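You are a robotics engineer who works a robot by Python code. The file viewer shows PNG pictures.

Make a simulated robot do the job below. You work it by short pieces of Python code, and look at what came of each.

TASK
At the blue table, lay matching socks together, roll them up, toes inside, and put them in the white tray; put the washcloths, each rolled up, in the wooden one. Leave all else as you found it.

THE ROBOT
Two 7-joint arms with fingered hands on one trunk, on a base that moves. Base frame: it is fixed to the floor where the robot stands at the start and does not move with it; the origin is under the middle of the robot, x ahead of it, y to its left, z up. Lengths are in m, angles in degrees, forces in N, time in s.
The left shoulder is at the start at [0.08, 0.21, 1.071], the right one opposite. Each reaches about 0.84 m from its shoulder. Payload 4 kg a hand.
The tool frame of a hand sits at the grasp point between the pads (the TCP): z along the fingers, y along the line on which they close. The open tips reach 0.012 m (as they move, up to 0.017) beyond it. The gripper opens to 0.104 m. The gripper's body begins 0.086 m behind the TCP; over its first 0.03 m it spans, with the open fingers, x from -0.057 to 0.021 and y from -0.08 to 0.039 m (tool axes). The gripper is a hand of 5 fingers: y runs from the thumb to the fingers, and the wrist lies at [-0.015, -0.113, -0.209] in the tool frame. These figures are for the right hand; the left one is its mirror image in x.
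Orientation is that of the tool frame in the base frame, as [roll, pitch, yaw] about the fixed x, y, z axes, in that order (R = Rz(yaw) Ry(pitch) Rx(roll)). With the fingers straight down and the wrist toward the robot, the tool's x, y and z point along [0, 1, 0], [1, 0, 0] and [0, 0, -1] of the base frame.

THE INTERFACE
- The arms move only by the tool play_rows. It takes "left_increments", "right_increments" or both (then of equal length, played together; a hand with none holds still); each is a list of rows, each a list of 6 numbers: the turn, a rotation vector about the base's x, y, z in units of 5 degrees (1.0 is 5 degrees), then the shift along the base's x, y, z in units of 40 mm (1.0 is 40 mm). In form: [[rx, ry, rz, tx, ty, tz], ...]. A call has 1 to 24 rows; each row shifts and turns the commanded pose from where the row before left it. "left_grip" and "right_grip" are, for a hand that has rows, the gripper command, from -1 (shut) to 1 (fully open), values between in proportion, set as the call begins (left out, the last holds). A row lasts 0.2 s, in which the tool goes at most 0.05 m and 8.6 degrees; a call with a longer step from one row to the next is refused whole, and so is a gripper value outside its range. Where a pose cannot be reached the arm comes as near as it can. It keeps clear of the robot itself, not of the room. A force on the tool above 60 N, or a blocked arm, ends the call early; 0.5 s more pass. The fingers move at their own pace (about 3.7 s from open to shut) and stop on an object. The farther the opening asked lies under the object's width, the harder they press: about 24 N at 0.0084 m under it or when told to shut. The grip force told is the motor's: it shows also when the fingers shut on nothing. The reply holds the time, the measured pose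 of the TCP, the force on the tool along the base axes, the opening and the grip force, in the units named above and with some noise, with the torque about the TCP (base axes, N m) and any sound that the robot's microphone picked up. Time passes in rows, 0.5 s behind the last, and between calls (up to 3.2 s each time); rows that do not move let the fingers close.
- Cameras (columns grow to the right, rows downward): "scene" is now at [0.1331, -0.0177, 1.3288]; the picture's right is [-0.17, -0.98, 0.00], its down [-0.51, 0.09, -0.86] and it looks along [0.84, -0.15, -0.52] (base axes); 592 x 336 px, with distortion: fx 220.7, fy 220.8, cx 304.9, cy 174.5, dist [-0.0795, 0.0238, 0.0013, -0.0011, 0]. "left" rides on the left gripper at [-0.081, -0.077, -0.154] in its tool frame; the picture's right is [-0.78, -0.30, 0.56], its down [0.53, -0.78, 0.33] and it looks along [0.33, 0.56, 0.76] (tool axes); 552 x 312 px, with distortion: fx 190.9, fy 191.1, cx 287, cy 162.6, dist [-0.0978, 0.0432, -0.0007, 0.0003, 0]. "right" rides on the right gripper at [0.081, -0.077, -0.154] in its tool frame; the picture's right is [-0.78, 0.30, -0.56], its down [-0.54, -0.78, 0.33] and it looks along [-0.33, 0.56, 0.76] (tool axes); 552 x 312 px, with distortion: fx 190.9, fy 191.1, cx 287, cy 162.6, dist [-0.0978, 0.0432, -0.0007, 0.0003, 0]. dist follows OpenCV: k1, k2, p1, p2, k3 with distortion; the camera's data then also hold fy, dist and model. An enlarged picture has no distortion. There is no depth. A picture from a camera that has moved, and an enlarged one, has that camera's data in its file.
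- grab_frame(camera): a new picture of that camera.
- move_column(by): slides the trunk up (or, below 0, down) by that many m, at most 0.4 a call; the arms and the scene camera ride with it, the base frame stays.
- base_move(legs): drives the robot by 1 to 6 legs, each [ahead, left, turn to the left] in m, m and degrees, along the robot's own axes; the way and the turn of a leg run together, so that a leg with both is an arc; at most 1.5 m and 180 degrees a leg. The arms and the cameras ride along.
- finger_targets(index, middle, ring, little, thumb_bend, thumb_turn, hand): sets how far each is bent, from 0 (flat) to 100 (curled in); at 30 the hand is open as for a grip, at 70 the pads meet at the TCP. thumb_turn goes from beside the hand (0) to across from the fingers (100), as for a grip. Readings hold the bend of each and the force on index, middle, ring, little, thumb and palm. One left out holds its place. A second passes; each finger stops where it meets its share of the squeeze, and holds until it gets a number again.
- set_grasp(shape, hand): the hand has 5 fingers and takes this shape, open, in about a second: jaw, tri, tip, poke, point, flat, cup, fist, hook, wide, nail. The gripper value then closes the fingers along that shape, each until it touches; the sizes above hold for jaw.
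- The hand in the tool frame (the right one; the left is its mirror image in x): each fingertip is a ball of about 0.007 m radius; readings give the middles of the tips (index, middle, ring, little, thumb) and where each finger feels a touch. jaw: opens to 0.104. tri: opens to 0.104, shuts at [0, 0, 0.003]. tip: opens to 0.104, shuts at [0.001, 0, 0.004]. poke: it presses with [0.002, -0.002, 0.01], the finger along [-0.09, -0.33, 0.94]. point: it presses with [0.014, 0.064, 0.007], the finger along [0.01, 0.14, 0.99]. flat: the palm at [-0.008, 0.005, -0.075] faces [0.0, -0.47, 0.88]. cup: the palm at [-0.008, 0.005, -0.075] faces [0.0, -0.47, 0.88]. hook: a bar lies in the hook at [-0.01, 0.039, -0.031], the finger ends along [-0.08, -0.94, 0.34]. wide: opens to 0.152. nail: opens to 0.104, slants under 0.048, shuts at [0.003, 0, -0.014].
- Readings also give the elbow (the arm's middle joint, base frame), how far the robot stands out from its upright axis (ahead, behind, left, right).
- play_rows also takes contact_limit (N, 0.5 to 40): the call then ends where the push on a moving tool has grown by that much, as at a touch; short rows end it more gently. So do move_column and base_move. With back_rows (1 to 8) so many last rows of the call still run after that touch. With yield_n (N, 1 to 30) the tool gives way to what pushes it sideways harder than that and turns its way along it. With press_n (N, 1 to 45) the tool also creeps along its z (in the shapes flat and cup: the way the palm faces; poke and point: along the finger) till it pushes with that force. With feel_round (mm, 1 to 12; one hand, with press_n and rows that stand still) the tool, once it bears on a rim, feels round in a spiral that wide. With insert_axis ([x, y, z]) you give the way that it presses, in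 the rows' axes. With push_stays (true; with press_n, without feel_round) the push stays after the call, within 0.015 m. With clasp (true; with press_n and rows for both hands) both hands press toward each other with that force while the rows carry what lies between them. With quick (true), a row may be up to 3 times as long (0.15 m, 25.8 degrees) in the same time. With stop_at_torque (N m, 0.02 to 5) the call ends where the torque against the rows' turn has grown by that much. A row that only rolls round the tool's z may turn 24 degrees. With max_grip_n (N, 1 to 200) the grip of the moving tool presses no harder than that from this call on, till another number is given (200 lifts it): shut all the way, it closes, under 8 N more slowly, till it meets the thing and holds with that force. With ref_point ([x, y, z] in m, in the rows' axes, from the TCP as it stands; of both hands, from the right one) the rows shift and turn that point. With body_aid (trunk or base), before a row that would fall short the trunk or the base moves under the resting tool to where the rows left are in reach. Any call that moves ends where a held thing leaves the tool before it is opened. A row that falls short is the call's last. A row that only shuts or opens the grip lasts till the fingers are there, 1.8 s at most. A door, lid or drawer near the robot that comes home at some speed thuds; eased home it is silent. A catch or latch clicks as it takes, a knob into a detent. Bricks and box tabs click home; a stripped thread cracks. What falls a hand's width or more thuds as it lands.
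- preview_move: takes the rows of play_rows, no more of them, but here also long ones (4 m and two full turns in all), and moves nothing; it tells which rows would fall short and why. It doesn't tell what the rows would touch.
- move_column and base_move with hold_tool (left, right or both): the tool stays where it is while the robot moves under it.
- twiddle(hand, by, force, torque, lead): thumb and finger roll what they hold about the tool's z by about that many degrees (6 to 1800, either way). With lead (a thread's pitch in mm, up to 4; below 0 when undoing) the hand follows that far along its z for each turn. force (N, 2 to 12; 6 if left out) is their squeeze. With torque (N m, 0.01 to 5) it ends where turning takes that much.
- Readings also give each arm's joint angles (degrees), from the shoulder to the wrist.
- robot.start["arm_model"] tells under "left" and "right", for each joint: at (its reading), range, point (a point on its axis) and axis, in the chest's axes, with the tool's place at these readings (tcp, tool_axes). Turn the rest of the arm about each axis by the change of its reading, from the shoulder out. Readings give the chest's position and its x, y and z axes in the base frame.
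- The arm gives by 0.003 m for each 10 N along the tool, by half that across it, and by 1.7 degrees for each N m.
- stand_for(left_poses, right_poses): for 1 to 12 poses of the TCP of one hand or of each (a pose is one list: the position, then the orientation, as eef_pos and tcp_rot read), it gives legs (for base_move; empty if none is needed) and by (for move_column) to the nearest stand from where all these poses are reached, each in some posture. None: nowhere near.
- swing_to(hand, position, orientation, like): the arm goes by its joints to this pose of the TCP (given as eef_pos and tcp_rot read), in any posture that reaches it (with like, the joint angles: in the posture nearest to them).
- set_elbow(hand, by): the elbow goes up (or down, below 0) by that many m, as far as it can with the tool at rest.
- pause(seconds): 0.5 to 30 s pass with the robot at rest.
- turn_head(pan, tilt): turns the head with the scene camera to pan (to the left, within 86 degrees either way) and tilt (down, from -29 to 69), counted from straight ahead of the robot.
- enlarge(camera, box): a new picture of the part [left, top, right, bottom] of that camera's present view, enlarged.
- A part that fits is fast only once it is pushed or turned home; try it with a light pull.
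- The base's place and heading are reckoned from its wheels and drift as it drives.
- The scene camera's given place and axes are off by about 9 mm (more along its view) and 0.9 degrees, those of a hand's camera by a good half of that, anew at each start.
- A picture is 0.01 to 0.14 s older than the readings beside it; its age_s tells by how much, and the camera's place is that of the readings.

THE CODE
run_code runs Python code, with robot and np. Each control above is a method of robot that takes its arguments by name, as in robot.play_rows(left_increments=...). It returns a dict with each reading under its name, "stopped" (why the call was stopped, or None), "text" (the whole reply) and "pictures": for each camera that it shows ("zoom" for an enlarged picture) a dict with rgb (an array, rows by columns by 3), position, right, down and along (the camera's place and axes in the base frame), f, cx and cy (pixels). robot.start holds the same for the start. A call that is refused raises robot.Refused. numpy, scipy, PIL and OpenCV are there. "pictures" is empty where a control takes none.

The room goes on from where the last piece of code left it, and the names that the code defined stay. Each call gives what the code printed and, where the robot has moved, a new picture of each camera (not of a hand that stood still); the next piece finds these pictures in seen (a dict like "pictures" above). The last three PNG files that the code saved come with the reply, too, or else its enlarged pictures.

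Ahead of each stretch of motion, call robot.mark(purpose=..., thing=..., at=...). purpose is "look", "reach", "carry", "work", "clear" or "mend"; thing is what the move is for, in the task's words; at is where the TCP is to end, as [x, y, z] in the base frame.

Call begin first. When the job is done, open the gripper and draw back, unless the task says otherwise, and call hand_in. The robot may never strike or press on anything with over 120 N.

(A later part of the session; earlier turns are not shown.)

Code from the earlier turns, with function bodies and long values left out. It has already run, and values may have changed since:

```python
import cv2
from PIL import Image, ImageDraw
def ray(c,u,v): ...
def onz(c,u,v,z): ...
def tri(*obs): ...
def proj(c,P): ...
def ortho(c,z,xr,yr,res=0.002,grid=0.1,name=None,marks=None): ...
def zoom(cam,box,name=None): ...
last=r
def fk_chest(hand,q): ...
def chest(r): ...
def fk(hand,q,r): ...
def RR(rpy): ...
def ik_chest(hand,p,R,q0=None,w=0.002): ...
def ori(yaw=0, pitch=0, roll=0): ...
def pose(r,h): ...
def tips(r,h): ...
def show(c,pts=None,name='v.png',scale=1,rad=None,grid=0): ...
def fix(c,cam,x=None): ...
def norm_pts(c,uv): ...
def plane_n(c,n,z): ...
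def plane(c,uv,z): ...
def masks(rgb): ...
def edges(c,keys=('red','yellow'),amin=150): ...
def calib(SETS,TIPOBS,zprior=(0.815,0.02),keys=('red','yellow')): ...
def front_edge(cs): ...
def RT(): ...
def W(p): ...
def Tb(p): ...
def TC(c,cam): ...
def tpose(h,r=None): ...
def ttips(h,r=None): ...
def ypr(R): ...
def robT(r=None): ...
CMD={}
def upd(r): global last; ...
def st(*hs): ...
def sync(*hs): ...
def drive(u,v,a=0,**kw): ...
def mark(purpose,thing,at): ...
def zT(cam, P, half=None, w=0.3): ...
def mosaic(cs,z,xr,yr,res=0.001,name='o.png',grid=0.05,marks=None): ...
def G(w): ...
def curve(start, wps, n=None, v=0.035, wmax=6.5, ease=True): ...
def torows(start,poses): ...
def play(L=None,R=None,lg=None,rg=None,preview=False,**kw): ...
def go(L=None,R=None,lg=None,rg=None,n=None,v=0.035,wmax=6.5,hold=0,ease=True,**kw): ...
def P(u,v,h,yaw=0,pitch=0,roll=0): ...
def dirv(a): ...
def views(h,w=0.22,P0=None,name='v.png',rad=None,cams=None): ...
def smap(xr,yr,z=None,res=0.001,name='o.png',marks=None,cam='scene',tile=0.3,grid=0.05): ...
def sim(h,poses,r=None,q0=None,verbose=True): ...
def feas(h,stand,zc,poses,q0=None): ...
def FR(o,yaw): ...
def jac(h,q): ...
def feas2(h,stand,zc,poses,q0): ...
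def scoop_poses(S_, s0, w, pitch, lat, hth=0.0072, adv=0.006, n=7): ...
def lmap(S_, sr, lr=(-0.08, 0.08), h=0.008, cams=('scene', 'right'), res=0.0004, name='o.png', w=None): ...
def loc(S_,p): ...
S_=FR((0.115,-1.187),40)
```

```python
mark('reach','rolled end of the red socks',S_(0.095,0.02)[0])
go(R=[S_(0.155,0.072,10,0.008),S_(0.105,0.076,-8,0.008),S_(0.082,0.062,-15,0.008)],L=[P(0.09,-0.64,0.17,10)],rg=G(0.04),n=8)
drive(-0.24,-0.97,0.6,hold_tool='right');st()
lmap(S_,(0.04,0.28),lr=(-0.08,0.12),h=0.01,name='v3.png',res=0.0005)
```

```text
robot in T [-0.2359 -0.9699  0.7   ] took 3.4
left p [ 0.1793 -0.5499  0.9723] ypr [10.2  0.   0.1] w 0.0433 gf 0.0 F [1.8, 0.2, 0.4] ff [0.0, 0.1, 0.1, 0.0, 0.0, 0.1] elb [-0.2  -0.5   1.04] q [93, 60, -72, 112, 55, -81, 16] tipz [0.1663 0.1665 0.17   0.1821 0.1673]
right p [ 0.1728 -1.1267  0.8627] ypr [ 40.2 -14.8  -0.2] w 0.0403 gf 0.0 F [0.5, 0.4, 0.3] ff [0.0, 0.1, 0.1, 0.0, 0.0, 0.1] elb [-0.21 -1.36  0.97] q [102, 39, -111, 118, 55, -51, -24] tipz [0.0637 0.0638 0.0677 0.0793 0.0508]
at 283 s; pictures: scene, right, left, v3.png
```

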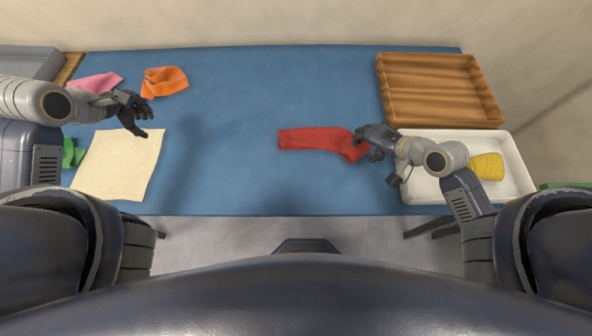

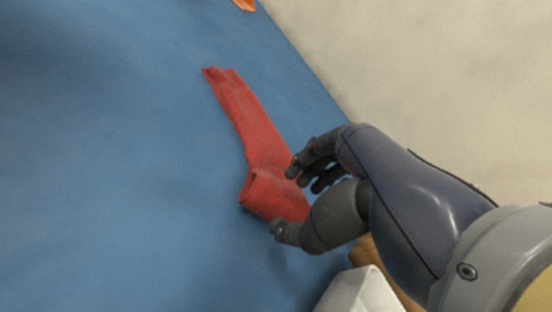

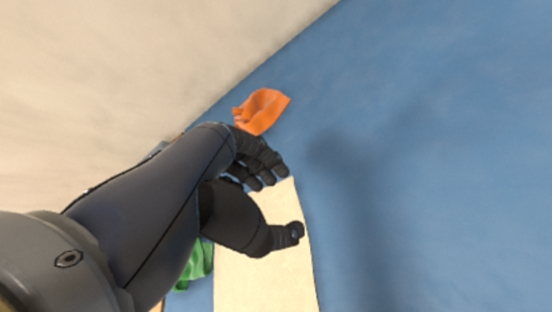

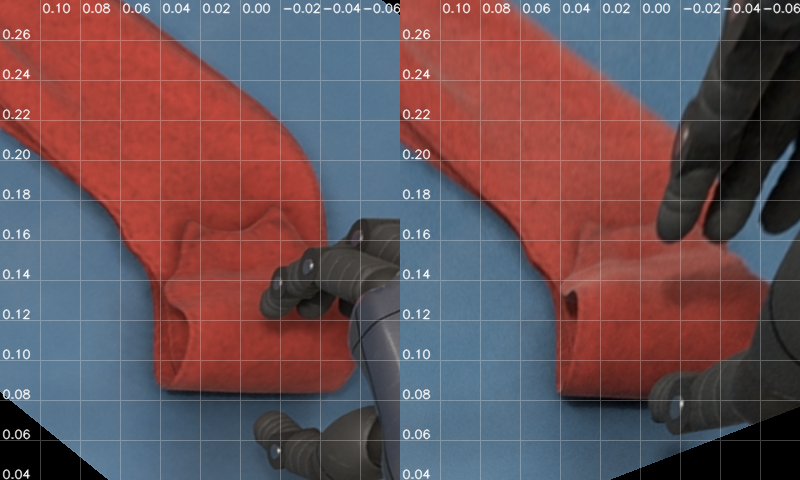

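```python
ps=scoop_poses(S_,0.083,0.04,-15,0.003,hth=0.0086,adv=0.008,n=9)
go(R=[S_(0.09,0.04,-15,0.004),ps[0]],n=6);st('right')
mark('work','red socks',S_(0.188,0.03)[0])
play(R=ps[1:],rg=-1,max_grip_n=10);st('right');print(last['right_fingertips'])
views('right',name='v1.png',w=0.18)
go(R=[S_(0.116,0.038,-4,0.003,3),S_(0.15,0.058,21,0.009,12),S_(0.187,0.029,45,0.021,21)],n=12);st('right')
views('right',name='v2.png',w=0.2,P0=S_(0.17,0.02,0,0.01)[0]);
```

```text
right p [ 0.1881 -1.1215  0.821 ] ypr [ 40.1 -15.1   0.2] w 0.0405 gf 0.1 F [0.2, -0.2, 0.4] ff [0.1, 0.0, 0.1, 0.1, 0.0, 0.1] elb [-0.18 -1.4   0.99] q [94, 45, -116, 110, 55, -36, -19] tipz [0.0221 0.0221 0.0259 0.0374 0.009 ]
right p [ 0.1944 -1.1151  0.8196] ypr [ 40.2 -15.5   0.1] w 0.0 gf 10.0 F [1.0, 2.6, 8.8] ff [0.0, 0.0, 0.0, 0.0, 0.0, 0.0] elb [-0.18 -1.39  0.99] q [93, 44, -115, 109, 54, -36, -19] tipz [0.015  0.0146 0.0167 0.0294 0.0097]
[[0.0062, 0.0062, 0.0044], [-0.0111, 0.006, 0.0048], [-0.0283, 0.001, 0.0012], [-0.0415, 0.0023, -0.0117], [-0.0003, -0.0163, 0.0037]]
right p [ 0.2452 -1.0491  0.8314] ypr [61.  45.2  0.1] w 0.0 gf 9.8 F [-0.9, 0.6, 1.1] ff [0.0, 0.0, 0.0, 0.1, 0.0, 0.0] elb [ 0.12 -1.24  1.09] q [10, 69, -86, 61, 68, -91, -9] tipz [0.0247 0.0248 0.0283 0.0359 0.0372]
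at 290 s; pictures: scene, right, v1.png, v2.png
```

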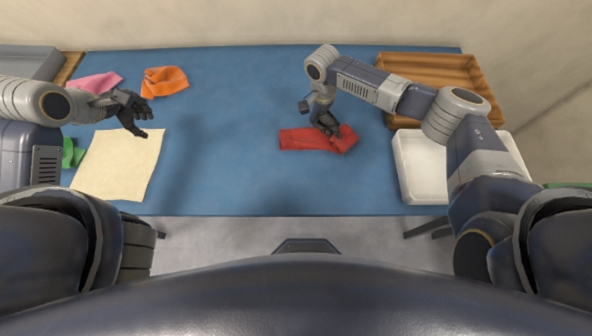

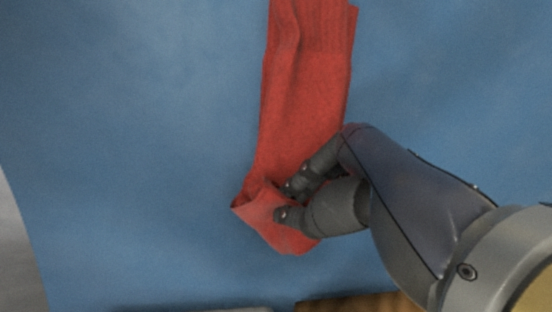

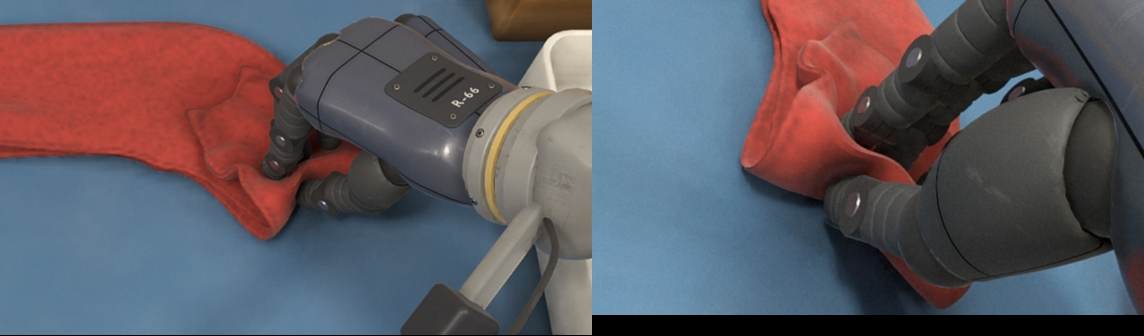

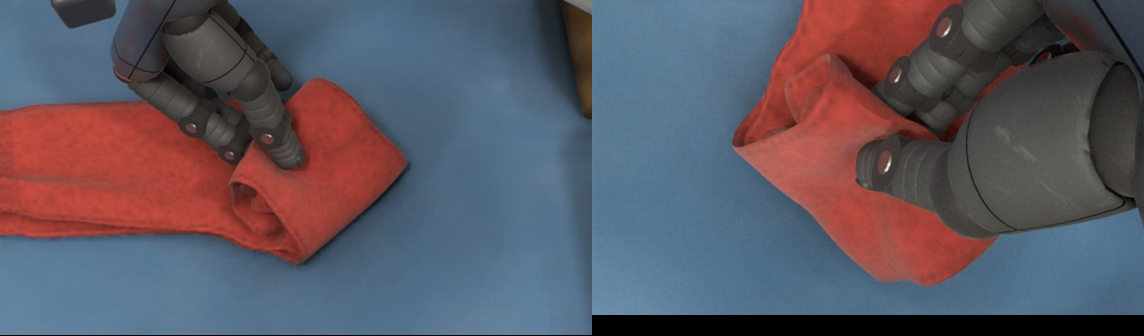

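```python
S2=FR(CMD['right'][0],61)
mark('clear','red socks',S2(0.03,0.05)[0])
play(R=[S2(0.001,0.031,44),S2(0.004,0.032,42),S2(0.012,0.033,39),S2(0.021,0.033,35),S2(0.027,0.036,31),S2(0.029,0.044,27),S2(0.03,0.052,24)],rg=G(0.026));st('right')
va=views('right',name='v2.png',w=0.2,P0=S2(-0.01,0.02)[0])
lmap(S2,(-0.1,0.12),lr=(-0.1,0.1),h=0.012,res=0.0005)
```

```text
right p [ 0.2593 -1.0242  0.854 ] ypr [60.9 24.1  0. ] w 0.0272 gf 0.0 F [-0.7, 0.7, 0.2] ff [0.0, 0.0, 0.0, 0.1, 0.0, 0.0] elb [ 0.09 -1.3   1.07] q [22, 66, -82, 76, 67, -79, -9] tipz [0.0406 0.0403 0.0432 0.0533 0.0576]
at 293 s; pictures: scene, right, v2.png, o.png
```

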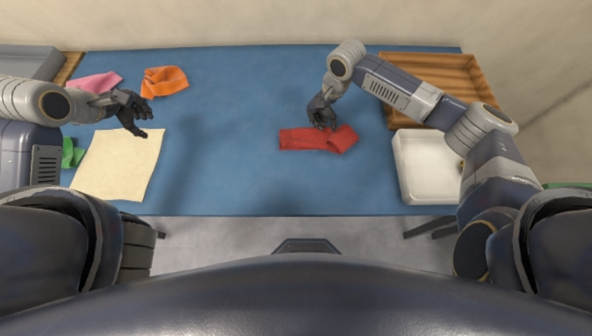

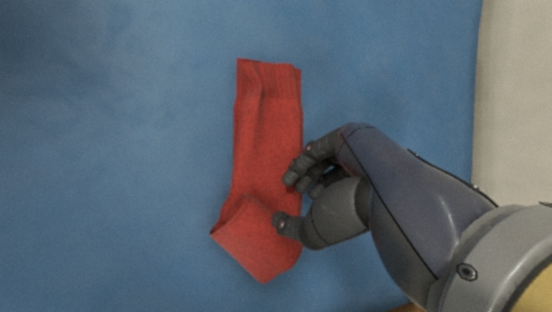

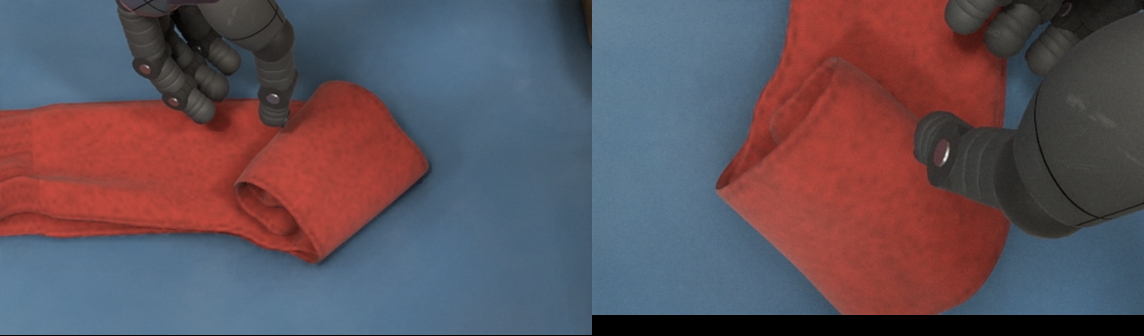

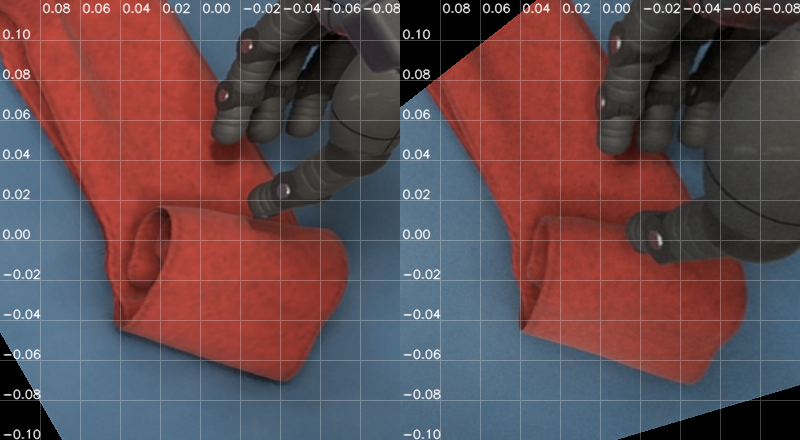

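```python
S3=FR(S2(-0.059,0,0,-0.003)[0],49)
ps=scoop_poses(S3,0.0,0.042,-16,0.0,hth=0.0088,adv=0.008,n=9)
mark('reach','roll of red socks',ps[0][0])
go(R=[S2(0.015,0.074,12),S2(-0.035,0.076,-8,-0.003,-8),S3(0.002,0.054,-16),S3(0.009,0.036,-16),ps[0]],rg=G(0.042),n=14);st('right')
mark('work','red socks',S2(0.045,0.032,45,0.02)[0])
play(R=ps[1:],rg=-1,max_grip_n=10);st('right');print(last['right_fingertips'])
views('right',name='v1.png',w=0.18)
go(R=[S2(-0.026,0.04,-6,-0.006,-6),S2(0.008,0.061,20,0.003,10),S2(0.046,0.032,45,0.02,27)],n=13);st('right')
views('right',name='v2.png',w=0.2,P0=S2(0.03,0.02,0,0.01)[0]);
def release(S2,w=0.026,h0=0.032,hand='right'):
    play(R=[S2(0.001,h0+0.002,44),S2(0.004,h0+0.004,42),S2(0.012,h0+0.005,39),S2(0.021,h0+0.006,35),S2(0.028,h0+0.01,31),S2(0.03,h0+0.018,27),S2(0.03,h0+0.028,24)],rg=G(w))
S2=FR(CMD['right'][0],88)
mark('clear','red socks',S2(0.03,0.06)[0])
release(S2)
mark('reach','roll of red socks',S2(-0.05,0.07)[0])
go(R=[S2(0.012,0.079,12),S2(-0.03,0.081,-6,0,-6),S2(-0.052,0.07,-17,0,-14)],rg=G(0.044),n=8);st('right')
lmap(S2,(-0.1,0.17),lr=(-0.1,0.1),h=0.012,res=0.0005)
```

```text
right p [ 0.2294 -1.0918  0.8221] ypr [ 49.  -16.2   0.1] w 0.0412 gf 0.0 F [-0.1, 0.3, 3.2] ff [0.0, 0.0, 0.0, 0.0, 0.1, 0.1] elb [-0.14 -1.36  0.96] q [80, 36, -98, 100, 64, -47, -36] tipz [0.0248 0.0258 0.0284 0.0405 0.0089]
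right p [ 0.2347 -1.0855  0.8206] ypr [ 48.9 -16.7   0. ] w 0.001 gf 10.3 F [-0.2, -0.1, 10.7] ff [0.0, 0.0, 0.0, 0.1, 0.0, 0.1] elb [-0.13 -1.35  0.95] q [78, 35, -97, 99, 64, -46, -36] tipz [0.0174 0.0187 0.0199 0.032  0.0137]
[[0.0055, 0.0112, 0.0046], [-0.0113, 0.0146, 0.0043], [-0.0277, 0.0036, -0.0003], [-0.0427, 0.0064, -0.0121], [0.0001, -0.0071, 0.003]]
right p [ 0.2503 -1.0002  0.8341] ypr [88.2 45.2  0.1] w 0.0 gf 9.9 F [-0.6, 0.8, 1.0] ff [0.0, 0.0, 0.1, 0.1, 0.0, 0.0] elb [ 0.13 -1.2   1.1 ] q [1, 71, -88, 58, 68, -89, -29] tipz [0.0214 0.0217 0.0297 0.036  0.0341]
right p [ 0.2482 -1.0526  0.8719] ypr [ 74.1 -17.    0.2] w 0.044 gf 0.2 F [0.4, 0.8, 1.5] ff [0.0, 0.1, 0.0, 0.1, 0.1, 0.0] elb [-0.05 -1.35  0.98] q [54, 44, -74, 88, 86, -65, -57] tipz [0.0734 0.0746 0.0783 0.0915 0.0576]
at 306 s; pictures: scene, right, v1.png, v2.png, o.png
```

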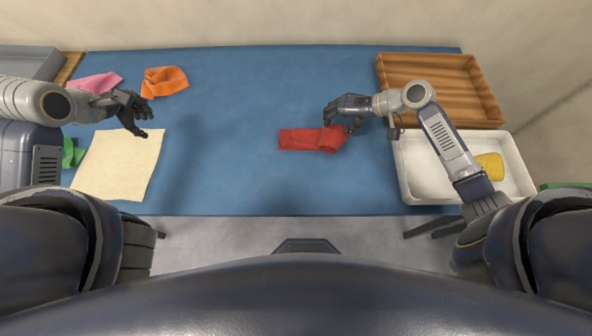

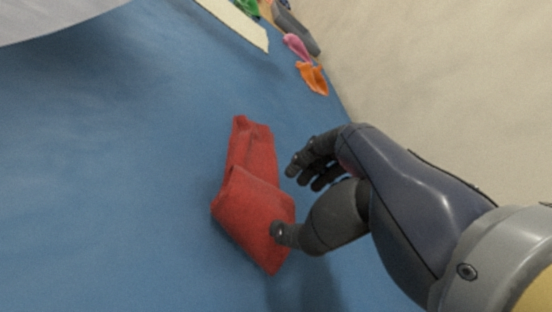

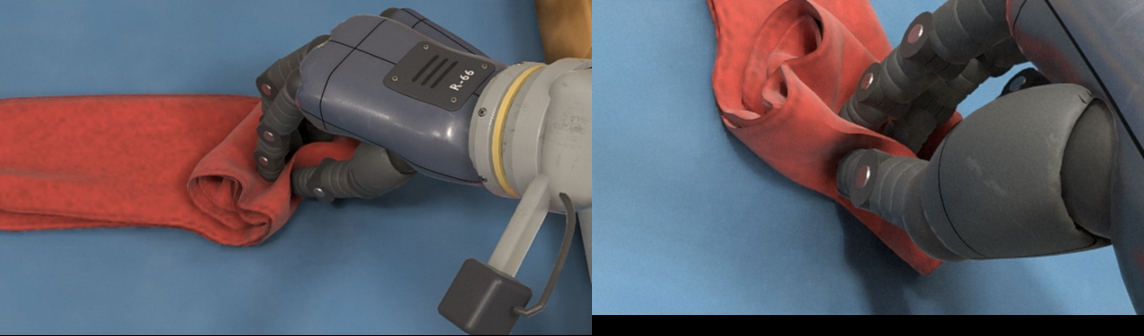

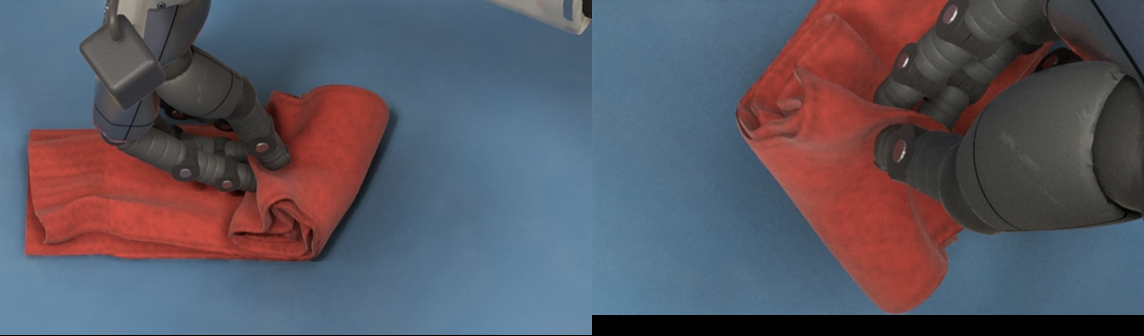

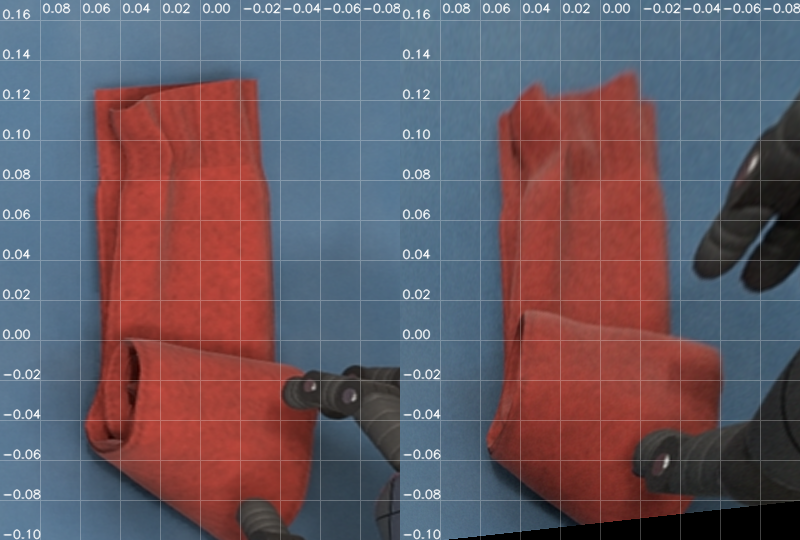

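```python
S3=FR(S2(-0.081,0,0,0.010)[0],68)
ps=scoop_poses(S3,0.0,0.054,-16,0.0,hth=0.009,adv=0.01,n=11)
go(R=[S3(0.009,0.056,-16),S3(0.016,0.038,-16),ps[0]],rg=G(0.054),n=7);st('right')
mark('work','red socks',S2(0.045,0.034,45,0.012)[0])
play(R=ps[1:],rg=-1,max_grip_n=8);st('right');print(last['right_fingertips'])
views('right',name='v1.png',w=0.18)
go(R=[S2(-0.036,0.042,-5,0.002,-16),S2(0.002,0.062,20,0.006,-5),S2(0.043,0.034,45,0.012,5)],n=13);st('right')
views('right',name='v2.png',w=0.2,P0=S2(0.03,0.02,0,0.01)[0]);
S2=FR(CMD['right'][0],93)
mark('clear','red socks',S2(0.03,0.06)[0])
release(S2,0.032,0.035)
mark('reach','roll of red socks',S2(-0.05,0.07)[0])
go(R=[S2(0.012,0.083,12),S2(-0.028,0.085,-6,0,-3),S2(-0.046,0.074,-17,0,-7)],rg=G(0.05),n=8);st('right')
lmap(S2,(-0.1,0.14),lr=(-0.1,0.1),h=0.012,res=0.0005)
```

```text
right p [ 0.2447 -1.0614  0.8241] ypr [ 68. -16.   0.] w 0.0522 gf 0.1 F [-0.7, 1.1, 2.6] ff [0.0, 0.1, 0.0, 0.0, 0.0, 0.0] elb [-0.08 -1.34  0.95] q [60, 36, -78, 87, 78, -61, -58] tipz [0.0273 0.0274 0.0315 0.0435 0.0092]
right p [ 0.2487 -1.0509  0.8203] ypr [ 68.  -16.4  -0.2] w 0.0069 gf 7.8 F [-0.2, 1.1, 10.3] ff [0.0, 0.0, 0.1, 0.0, 0.1, 0.0] elb [-0.08 -1.33  0.95] q [57, 36, -78, 86, 78, -59, -58] tipz [0.0167 0.0173 0.0189 0.0313 0.0121]
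[[0.0057, 0.0117, 0.0051], [-0.0105, 0.0104, 0.0041], [-0.028, 0.0043, 0.0007], [-0.0413, 0.0049, -0.012], [-0.0004, -0.0127, 0.0027]]
right p [ 0.2389 -0.9561  0.8366] ypr [93.2 45.2  0.1] w 0.007 gf 8.1 F [-0.8, -0.4, 0.8] ff [0.1, 0.1, 0.0, 0.0, 0.0, 0.0] elb [ 0.13 -1.16  1.1 ] q [-6, 71, -85, 55, 67, -90, -30] tipz [0.026  0.0247 0.031  0.0395 0.0418]
right p [ 0.2415 -1.0025  0.8766] ypr [ 86.2 -17.    0.1] w 0.0493 gf 0.1 F [-0.9, 1.1, 1.7] ff [0.1, 0.1, 0.0, 0.0, 0.0, 0.0] elb [-0.01 -1.33  0.98] q [41, 45, -69, 82, 88, -70, -62] tipz [0.0799 0.0805 0.0843 0.0974 0.0615]
at 321 s; pictures: scene, right, v1.png, v2.png, o.png
```

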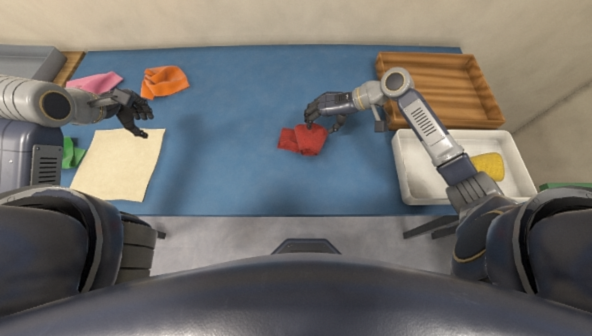

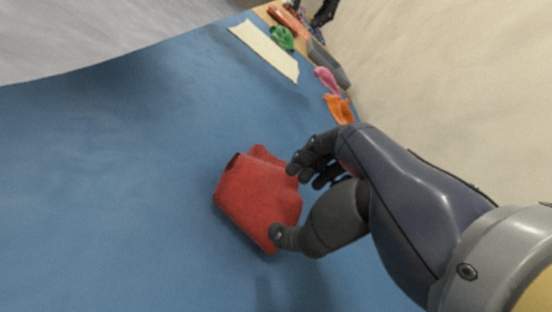

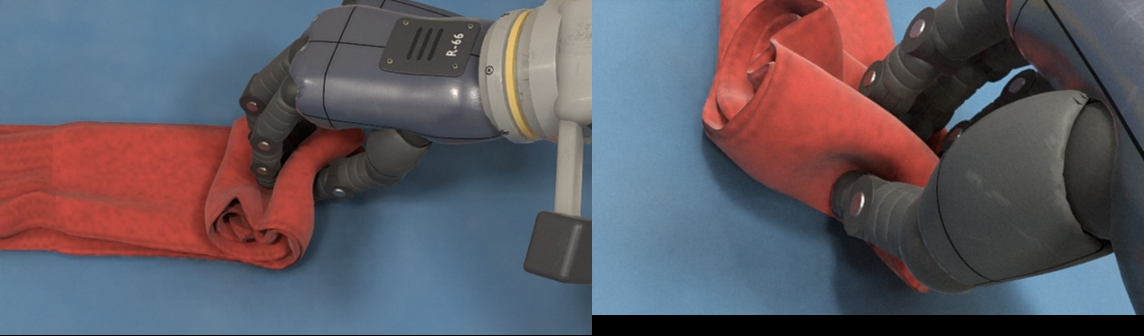

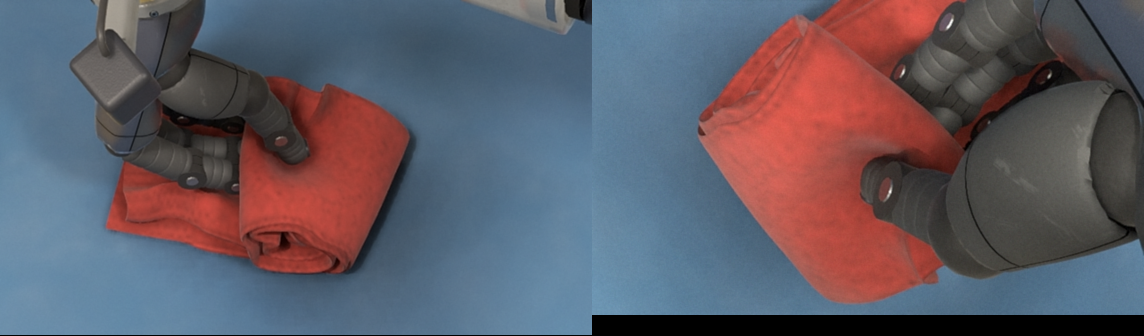

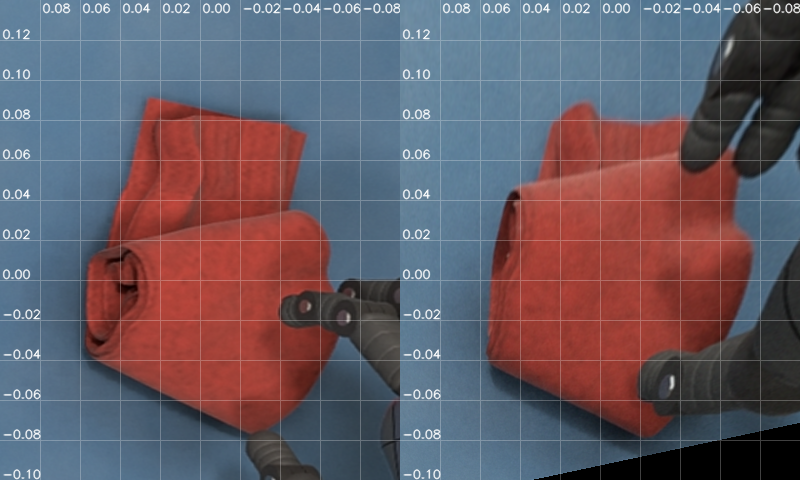

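```python
S3=FR(S2(-0.061,0,0,0.010)[0],78)
ps=scoop_poses(S3,0.0,0.06,-14,0.0,hth=0.0092,adv=0.01,n=12)
go(R=[S3(0.012,0.06,-15),S3(0.019,0.04,-14),ps[0]],rg=G(0.06),n=7);st('right')
mark('work','red socks',S2(0.07,0.036,45,0.0)[0])
play(R=ps[1:],rg=-1,max_grip_n=7);st('right');print(last['right_fingertips'])
views('right',name='v1.png',w=0.18)
go(R=[S2(-0.012,0.044,-4,0.002,-14),S2(0.028,0.063,20,0.002,-11),S2(0.072,0.036,45,-0.002,-7)],n=13);st('right')
views('right',name='v2.png',w=0.2,P0=S2(0.05,0.02,0,0.0)[0]);
S2=FR(CMD['right'][0],86)
mark('clear','red socks',S2(0.03,0.07)[0])
release(S2,0.036,0.037)
mark('reach','roll of red socks',S2(-0.02,0.085)[0])
go(R=[S2(0.012,0.088,12),S2(-0.012,0.092,-2,0.003),S2(-0.02,0.086,-8,0.005)],rg=G(0.085),n=8);st('right')
lmap(S2,(-0.1,0.1),lr=(-0.1,0.1),h=0.015,res=0.0005)
```

```text
right p [ 0.2372 -0.9933  0.824 ] ypr [ 78.1 -14.   -0.1] w 0.0582 gf 0.1 F [0.9, 0.6, 0.9] ff [0.0, 0.0, 0.0, 0.1, 0.1, 0.0] elb [-0.03 -1.31  0.96] q [43, 38, -73, 84, 77, -62, -57] tipz [0.0269 0.0271 0.0311 0.0435 0.0104]
off right 0.0061 0.6
right p [ 0.2398 -0.983   0.8222] ypr [ 78.1 -14.5  -0.3] w 0.016 gf 6.5 F [-0.6, 3.4, 10.4] ff [0.1, 0.0, 0.0, 0.1, 0.1, 0.0] elb [-0.03 -1.31  0.96] q [42, 39, -74, 82, 78, -60, -57] tipz [0.0202 0.0201 0.0226 0.0342 0.0147]
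[[0.0063, 0.0153, 0.0039], [-0.0111, 0.0148, 0.004], [-0.0281, 0.0086, -0.0001], [-0.0432, 0.0107, -0.0115], [-0.0002, -0.014, 0.0021]]
right p [ 0.2373 -0.8838  0.839 ] ypr [86.1 45.   0.3] w 0.0118 gf 6.8 F [-0.2, -0.6, 0.2] ff [0.0, 0.0, 0.0, 0.0, 0.1, 0.0] elb [ 0.12 -1.08  1.1 ] q [-23, 72, -79, 35, 67, -89, -27] tipz [0.0244 0.0261 0.0304 0.0389 0.0446]
right p [ 0.2323 -0.9036  0.8891] ypr [86.1 -8.1 -0.3] w 0.0862 gf 0.0 F [-0.8, 1.9, -0.1] ff [0.1, 0.0, 0.1, 0.0, 0.1, 0.1] elb [ 0.06 -1.28  1.01] q [22, 52, -68, 82, 76, -65, -40] tipz [0.0892 0.0904 0.0944 0.1077 0.0771]
at 338 s; pictures: scene, right, v1.png, v2.png, o.png
```

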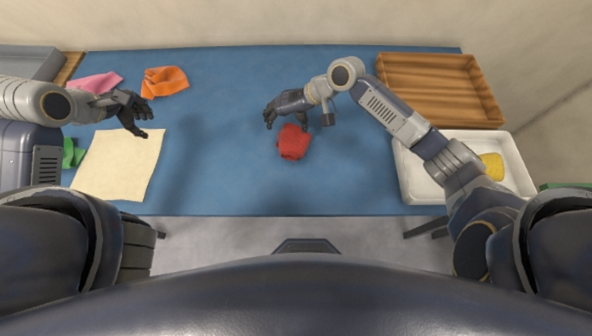

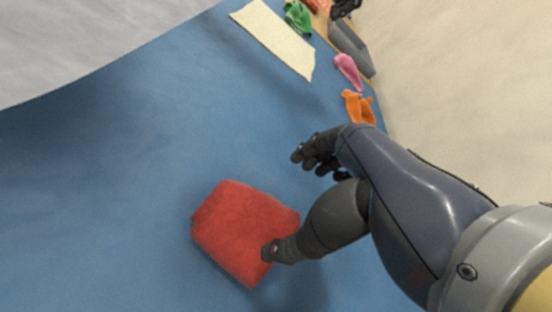

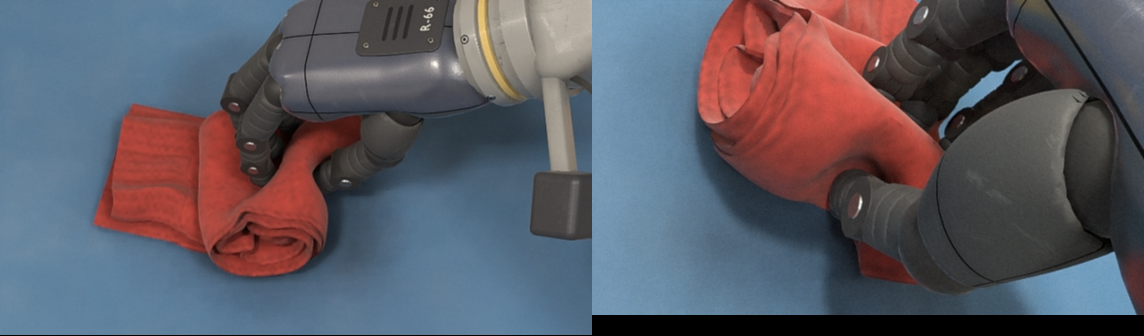

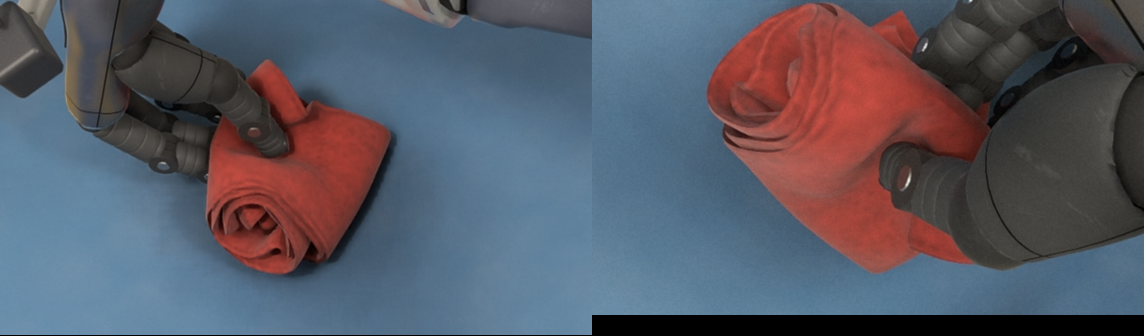

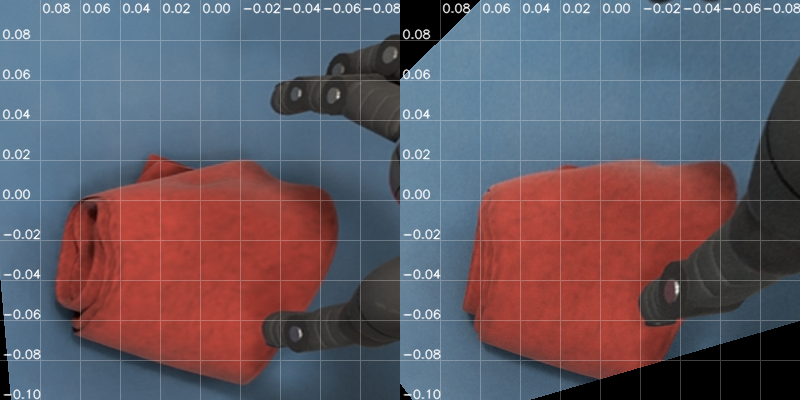

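```python
va=views('right',name='v2.png',w=0.2,P0=S2(-0.03,0.02,0,0.01)[0])
Image.fromarray(np.hstack([cv2.resize(zT('scene',S2(-0.03,0.02,0,0.01)[0],w=0.16)['rgb'],None,fx=1.5,fy=1.5,interpolation=cv2.INTER_CUBIC)])).save('v1.png')
z=zT('left',S2(-0.03,0.02,0,0.01)[0],w=0.2);show(z,None,'v3.png');
```

```text
at 338 s; pictures: v2.png, v1.png, v3.png
```

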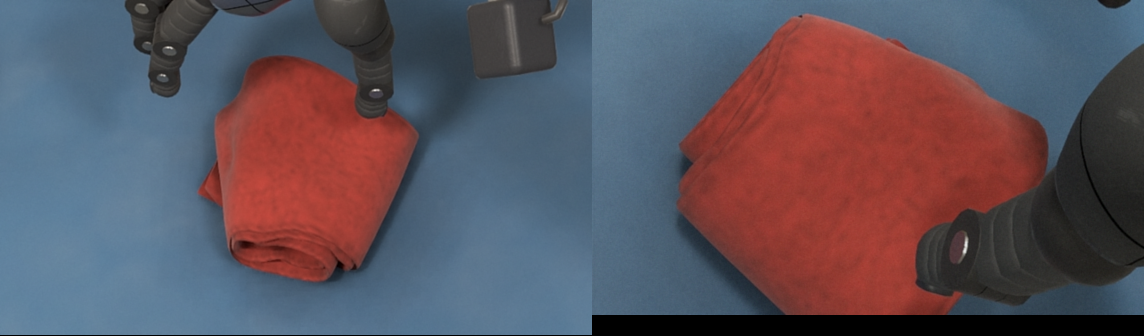

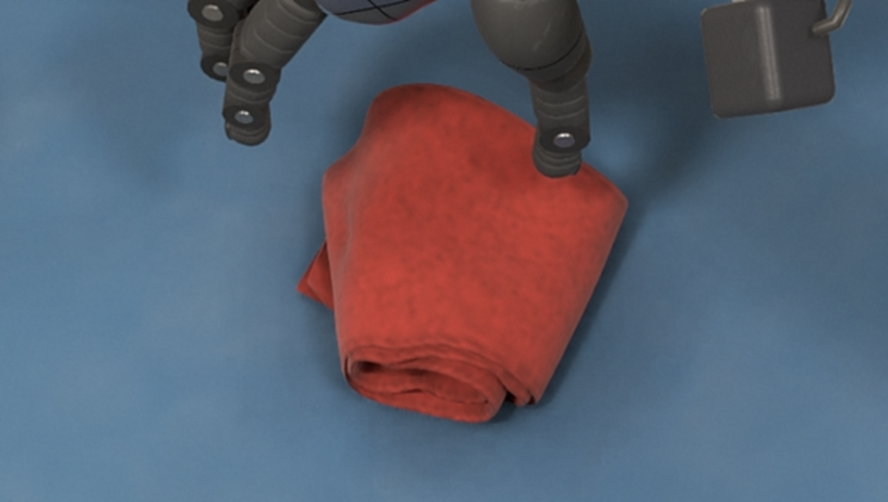

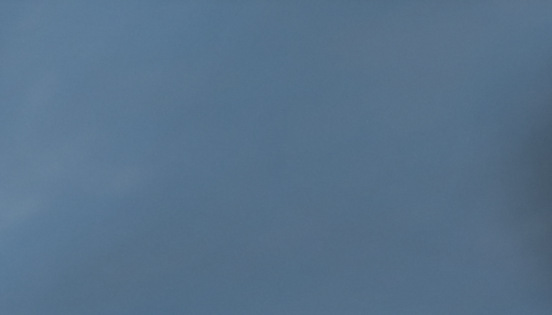

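```python
S4=FR(S2(-0.033,0,0,0.008)[0],82)
mark('work','roll of red socks',S4(0.10,-0.035)[0])
upd(robot.set_grasp(shape='flat',hand='right'));print(last['right_fingertips'],last['right_bend'])
def flat(S_,s,h,lat=0,dyaw=0,pitch=-28):
    # pose that puts the palm's point at s, height h
    p,R=S_(s,h,pitch,lat,dyaw);return (p-R@np.array([0,0.005,-0.075]),R)
print([loc(S4,flat(S4,-0.075,0.03)[0]+flat(S4,-0.075,0.03)[1]@np.array(t)) for t in last['right_fingertips']])
sim('right',[flat(S4,-0.075,0.06),flat(S4,-0.075,0.03),flat(S4,0.075,0.03,0.015,12)])
go(R=[flat(S4,-0.078,0.075,0.004),flat(S4,-0.075,0.055,0.004)],n=7);st('right')
va=views('right',name='v2.png',w=0.28,P0=S4(0,0.02)[0])
```

```text
[[0.0108, 0.0937, -0.0224], [-0.0114, 0.101, -0.0136], [-0.0315, 0.0917, -0.0179], [-0.0538, 0.0707, -0.0316], [0.0467, 0.0531, -0.045]] [2.0, 4.0, 6.0, 7.0, 33.0, 16.0]
[array([0.028 , 0.0108, 0.0252]), array([ 0.0386, -0.0114,  0.0209]), array([ 0.0284, -0.0315,  0.0203]), array([ 0.0034, -0.0538,  0.0225]), array([-0.0184,  0.0467,  0.0261])]
right [ 0.221 -0.962  0.793] [ 82. -28.   0.] err 0.0001 0.0 elb [-0.07 -1.27  0.93] wr [ 0.21 -1.16  0.93] [ 41  26 -64  74  87 -63 -81]
right [ 0.221 -0.962  0.763] [ 82. -28.   0.] err 0.0 0.0 elb [-0.07 -1.26  0.92] wr [ 0.21 -1.16  0.89] [ 39  25 -63  68  89 -62 -87]
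right [ 0.22  -0.811  0.763] [ 94. -28.   0.] err 0.0003 0.0 elb [ 0.02 -1.2   0.96] wr [ 0.25 -1.01  0.9 ] [  2  39 -56  48 103 -53 -91]
right p [ 0.2173 -0.9598  0.7894] ypr [ 82.4 -28.1  -0.2] w 0.096 gf 0.1 F [-1.6, -0.3, -0.1] ff [0.1, 0.0, 0.1, 0.0, 0.0, 0.0] elb [-0.07 -1.28  0.93] q [43, 27, -69, 75, 89, -62, -82] tipz [0.0536 0.0543 0.055  0.0506 0.0553]
at 341 s; pictures: scene, right, v2.png
```

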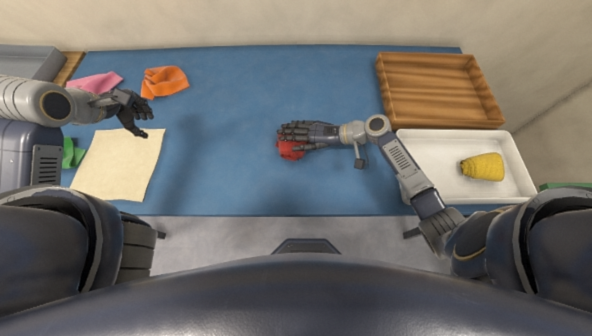

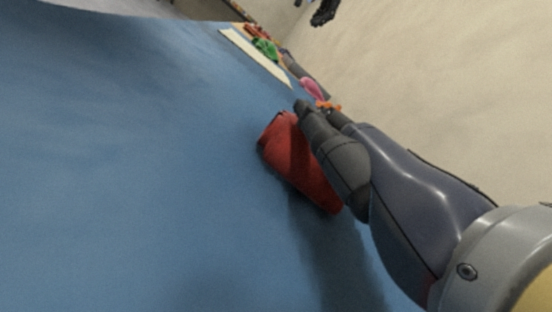

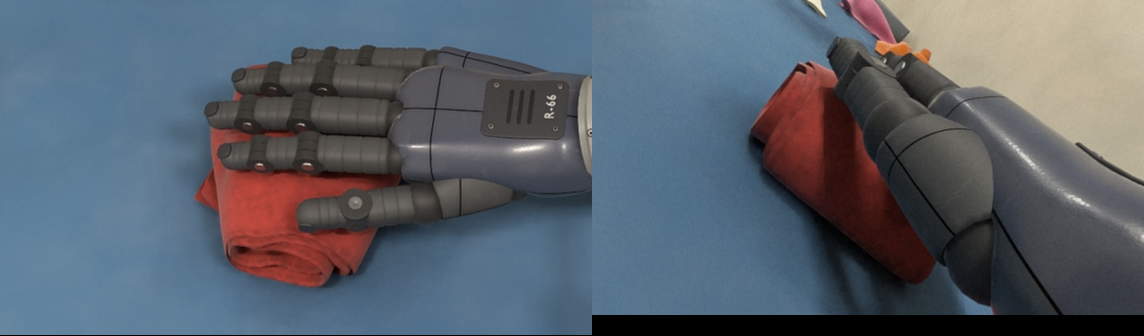

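```python
upd(robot.set_elbow(hand='right',by=0.07))
go(R=[flat(S4,-0.072,0.041,0.012),flat(S4,-0.06,0.036,0.014),flat(S4,0.0,0.035,0.018,5)],v=0.014);st('right')
va=views('right',name='v2.png',w=0.28,P0=S4(0.04,0.02)[0])
```

```text
right p [ 0.2112 -0.8829  0.769 ] ypr [ 87.  -28.    0.1] w 0.096 gf 0.1 F [-1.7, 0.2, 1.2] ff [0.0, 0.0, 0.0, 0.0, 0.0, 0.1] elb [ 0.02 -1.3   0.98] q [30, 44, -91, 66, 120, -40, -89] tipz [0.0332 0.0337 0.0343 0.0303 0.0351]
at 347 s; pictures: scene, right, v2.png
```

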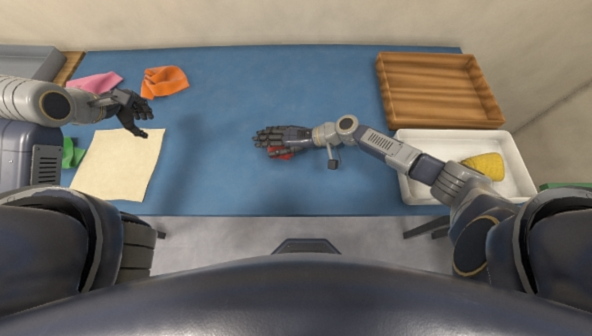

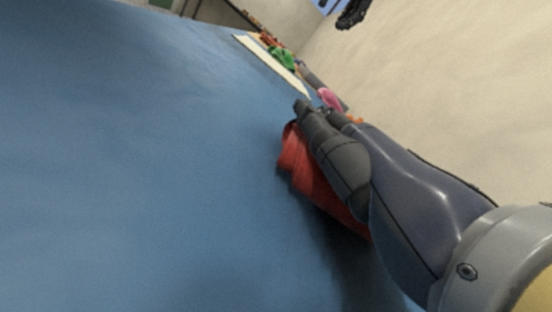

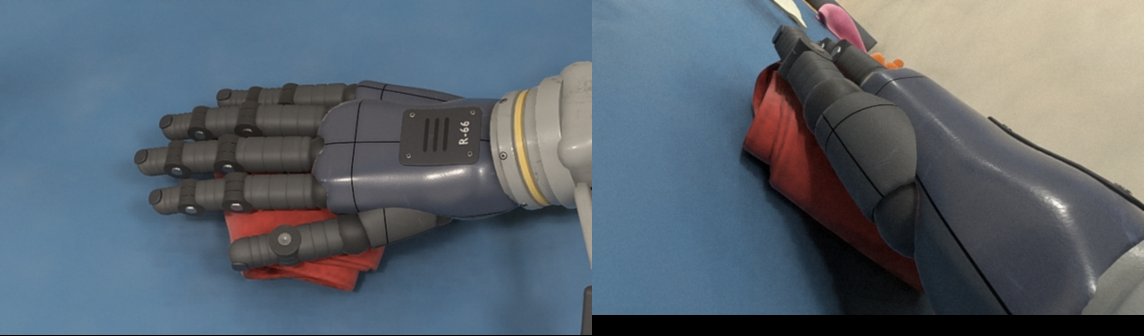

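```python
go(R=[flat(S4,0.08,0.035,0.028,11)],v=0.016);st('right')
views('right',name='v1.png',w=0.28,P0=S4(0.08,0.02)[0])
mark('clear','roll of red socks',S4(0.08,0.09)[0])
go(R=[flat(S4,0.082,0.07,0.028,11),S4(0.085,0.075,-14,0.02,11)],v=0.025);st('right')
upd(robot.set_grasp(shape='jaw',hand='right'))
S5=FR(S4(0.075,0,0,0.01)[0],93)
va=views('right',name='v2.png',w=0.22,P0=S5(0,0.02)[0])
lmap(S5,(-0.1,0.1),lr=(-0.1,0.1),h=0.015,res=0.0005)
```

```text
right p [ 0.2093 -0.8026  0.7692] ypr [ 92.7 -28.    0.3] w 0.096 gf 0.1 F [-0.9, 0.3, 0.1] ff [0.0, 0.1, 0.0, 0.0, 0.0, 0.0] elb [ 0.06 -1.23  0.99] q [9, 47, -83, 53, 125, -40, -92] tipz [0.0334 0.0339 0.0344 0.035  0.0354]
right p [ 0.2202 -0.8298  0.8777] ypr [ 92.8 -14.1   0.2] w 0.096 gf 0.1 F [-1.4, 2.8, -0.2] ff [0.1, 0.0, 0.0, 0.1, 0.1, 0.1] elb [ 0.12 -1.26  1.12] q [13, 74, -99, 72, 117, -37, -55] tipz [0.1221 0.1201 0.1229 0.129  0.1351]
at 356 s; pictures: scene, right, v1.png, v2.png, o.png
```

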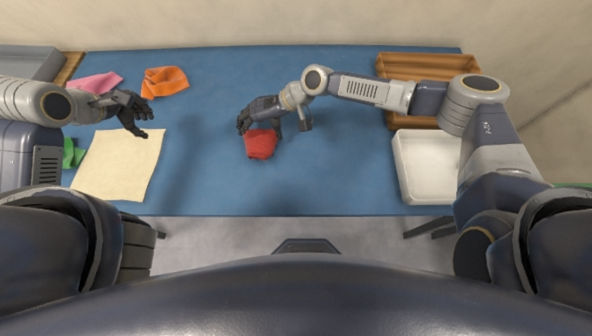

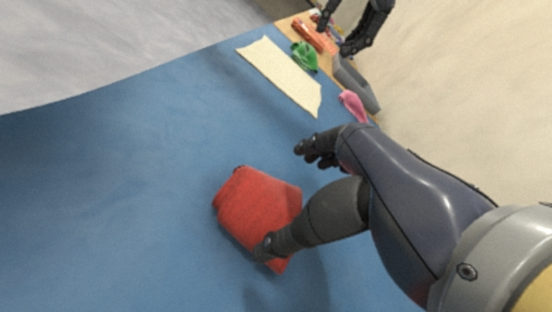

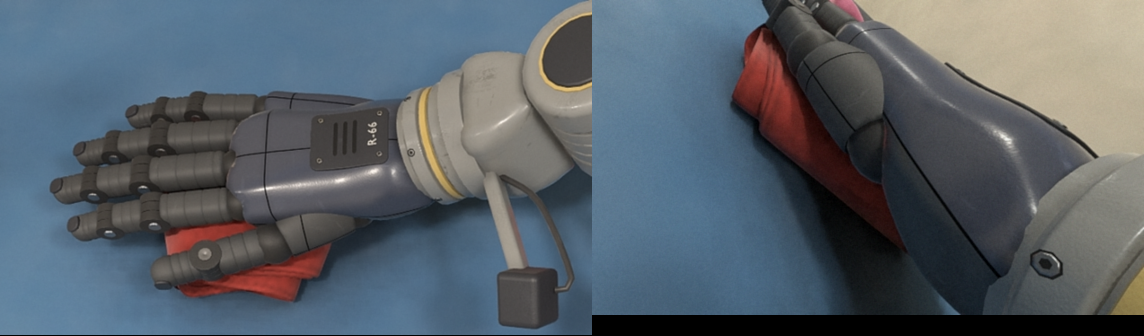

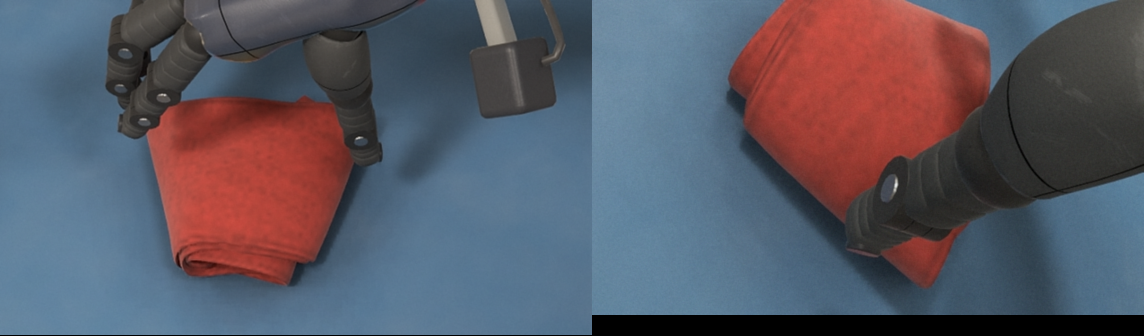

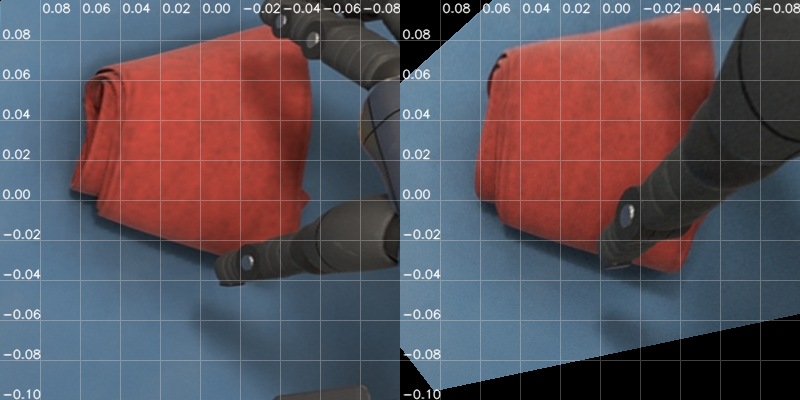

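```python
S4=FR(S5(0.028,0,0,0.005)[0],93)
mark('work','roll of red socks',S4(0.15,-0.03)[0])
drive(-0.24,-0.80,0.6,hold_tool='right')
upd(robot.set_grasp(shape='flat',hand='right'))
go(R=[flat(S4,-0.095,0.075,0.012,0,-31),flat(S4,-0.088,0.045,0.012,0,-31),flat(S4,-0.075,0.033,0.012,0,-31)],n=8);st('right')
go(R=[flat(S4,0.115,0.033,0.014,2,-31)],v=0.016);st('right')
views('right',name='v1.png',w=0.28,P0=S4(0.10,0.02)[0])
go(R=[flat(S4,0.115,0.065,0.014,2,-31),flat(S4,0.07,0.085,0.014,2,-31),flat(S4,0.01,0.08,0.014,2,-31)],v=0.03);st('right')
va=views('right',name='v2.png',w=0.24,P0=S4(0.10,0.02)[0])
lmap(S4,(0.0,0.22),lr=(-0.1,0.1),h=0.015,res=0.0005,cams=('scene',))
```

```text
robot in T [-0.2375 -0.7959  0.6   ] took 4.1
right p [ 0.2114 -0.8552  0.7684] ypr [ 92.6 -30.8   0.2] w 0.0 gf 0.1 F [-0.6, 0.9, 1.0] ff [0.0, 0.0, 0.1, 0.1, 0.0, 0.1] elb [-0.02 -1.18  1.  ] q [47, 48, -95, 59, 130, -64, -106] tipz [0.0361 0.0373 0.0373 0.0318 0.0362]
right p [ 0.1988 -0.6646  0.7686] ypr [ 95.2 -30.9  -0.1] w 0.0 gf 0.0 F [-0.9, -0.4, 1.2] ff [0.0, 0.0, 0.0, 0.1, 0.0, 0.0] elb [ 0.05 -1.08  0.99] q [16, 46, -88, 55, 131, -45, -100] tipz [0.0364 0.0377 0.0378 0.0324 0.0362]
right p [ 0.204  -0.7694  0.8149] ypr [ 95.1 -31.   -0.2] w 0.0 gf 0.1 F [-1.0, 2.0, 2.1] ff [0.1, 0.0, 0.1, 0.0, 0.0, 0.0] elb [ 0.02 -1.17  1.01] q [38, 52, -95, 69, 130, -53, -96] tipz [0.0828 0.0842 0.0843 0.0789 0.0825]
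at 371 s; pictures: scene, right, left, v1.png, v2.png, o.png
```

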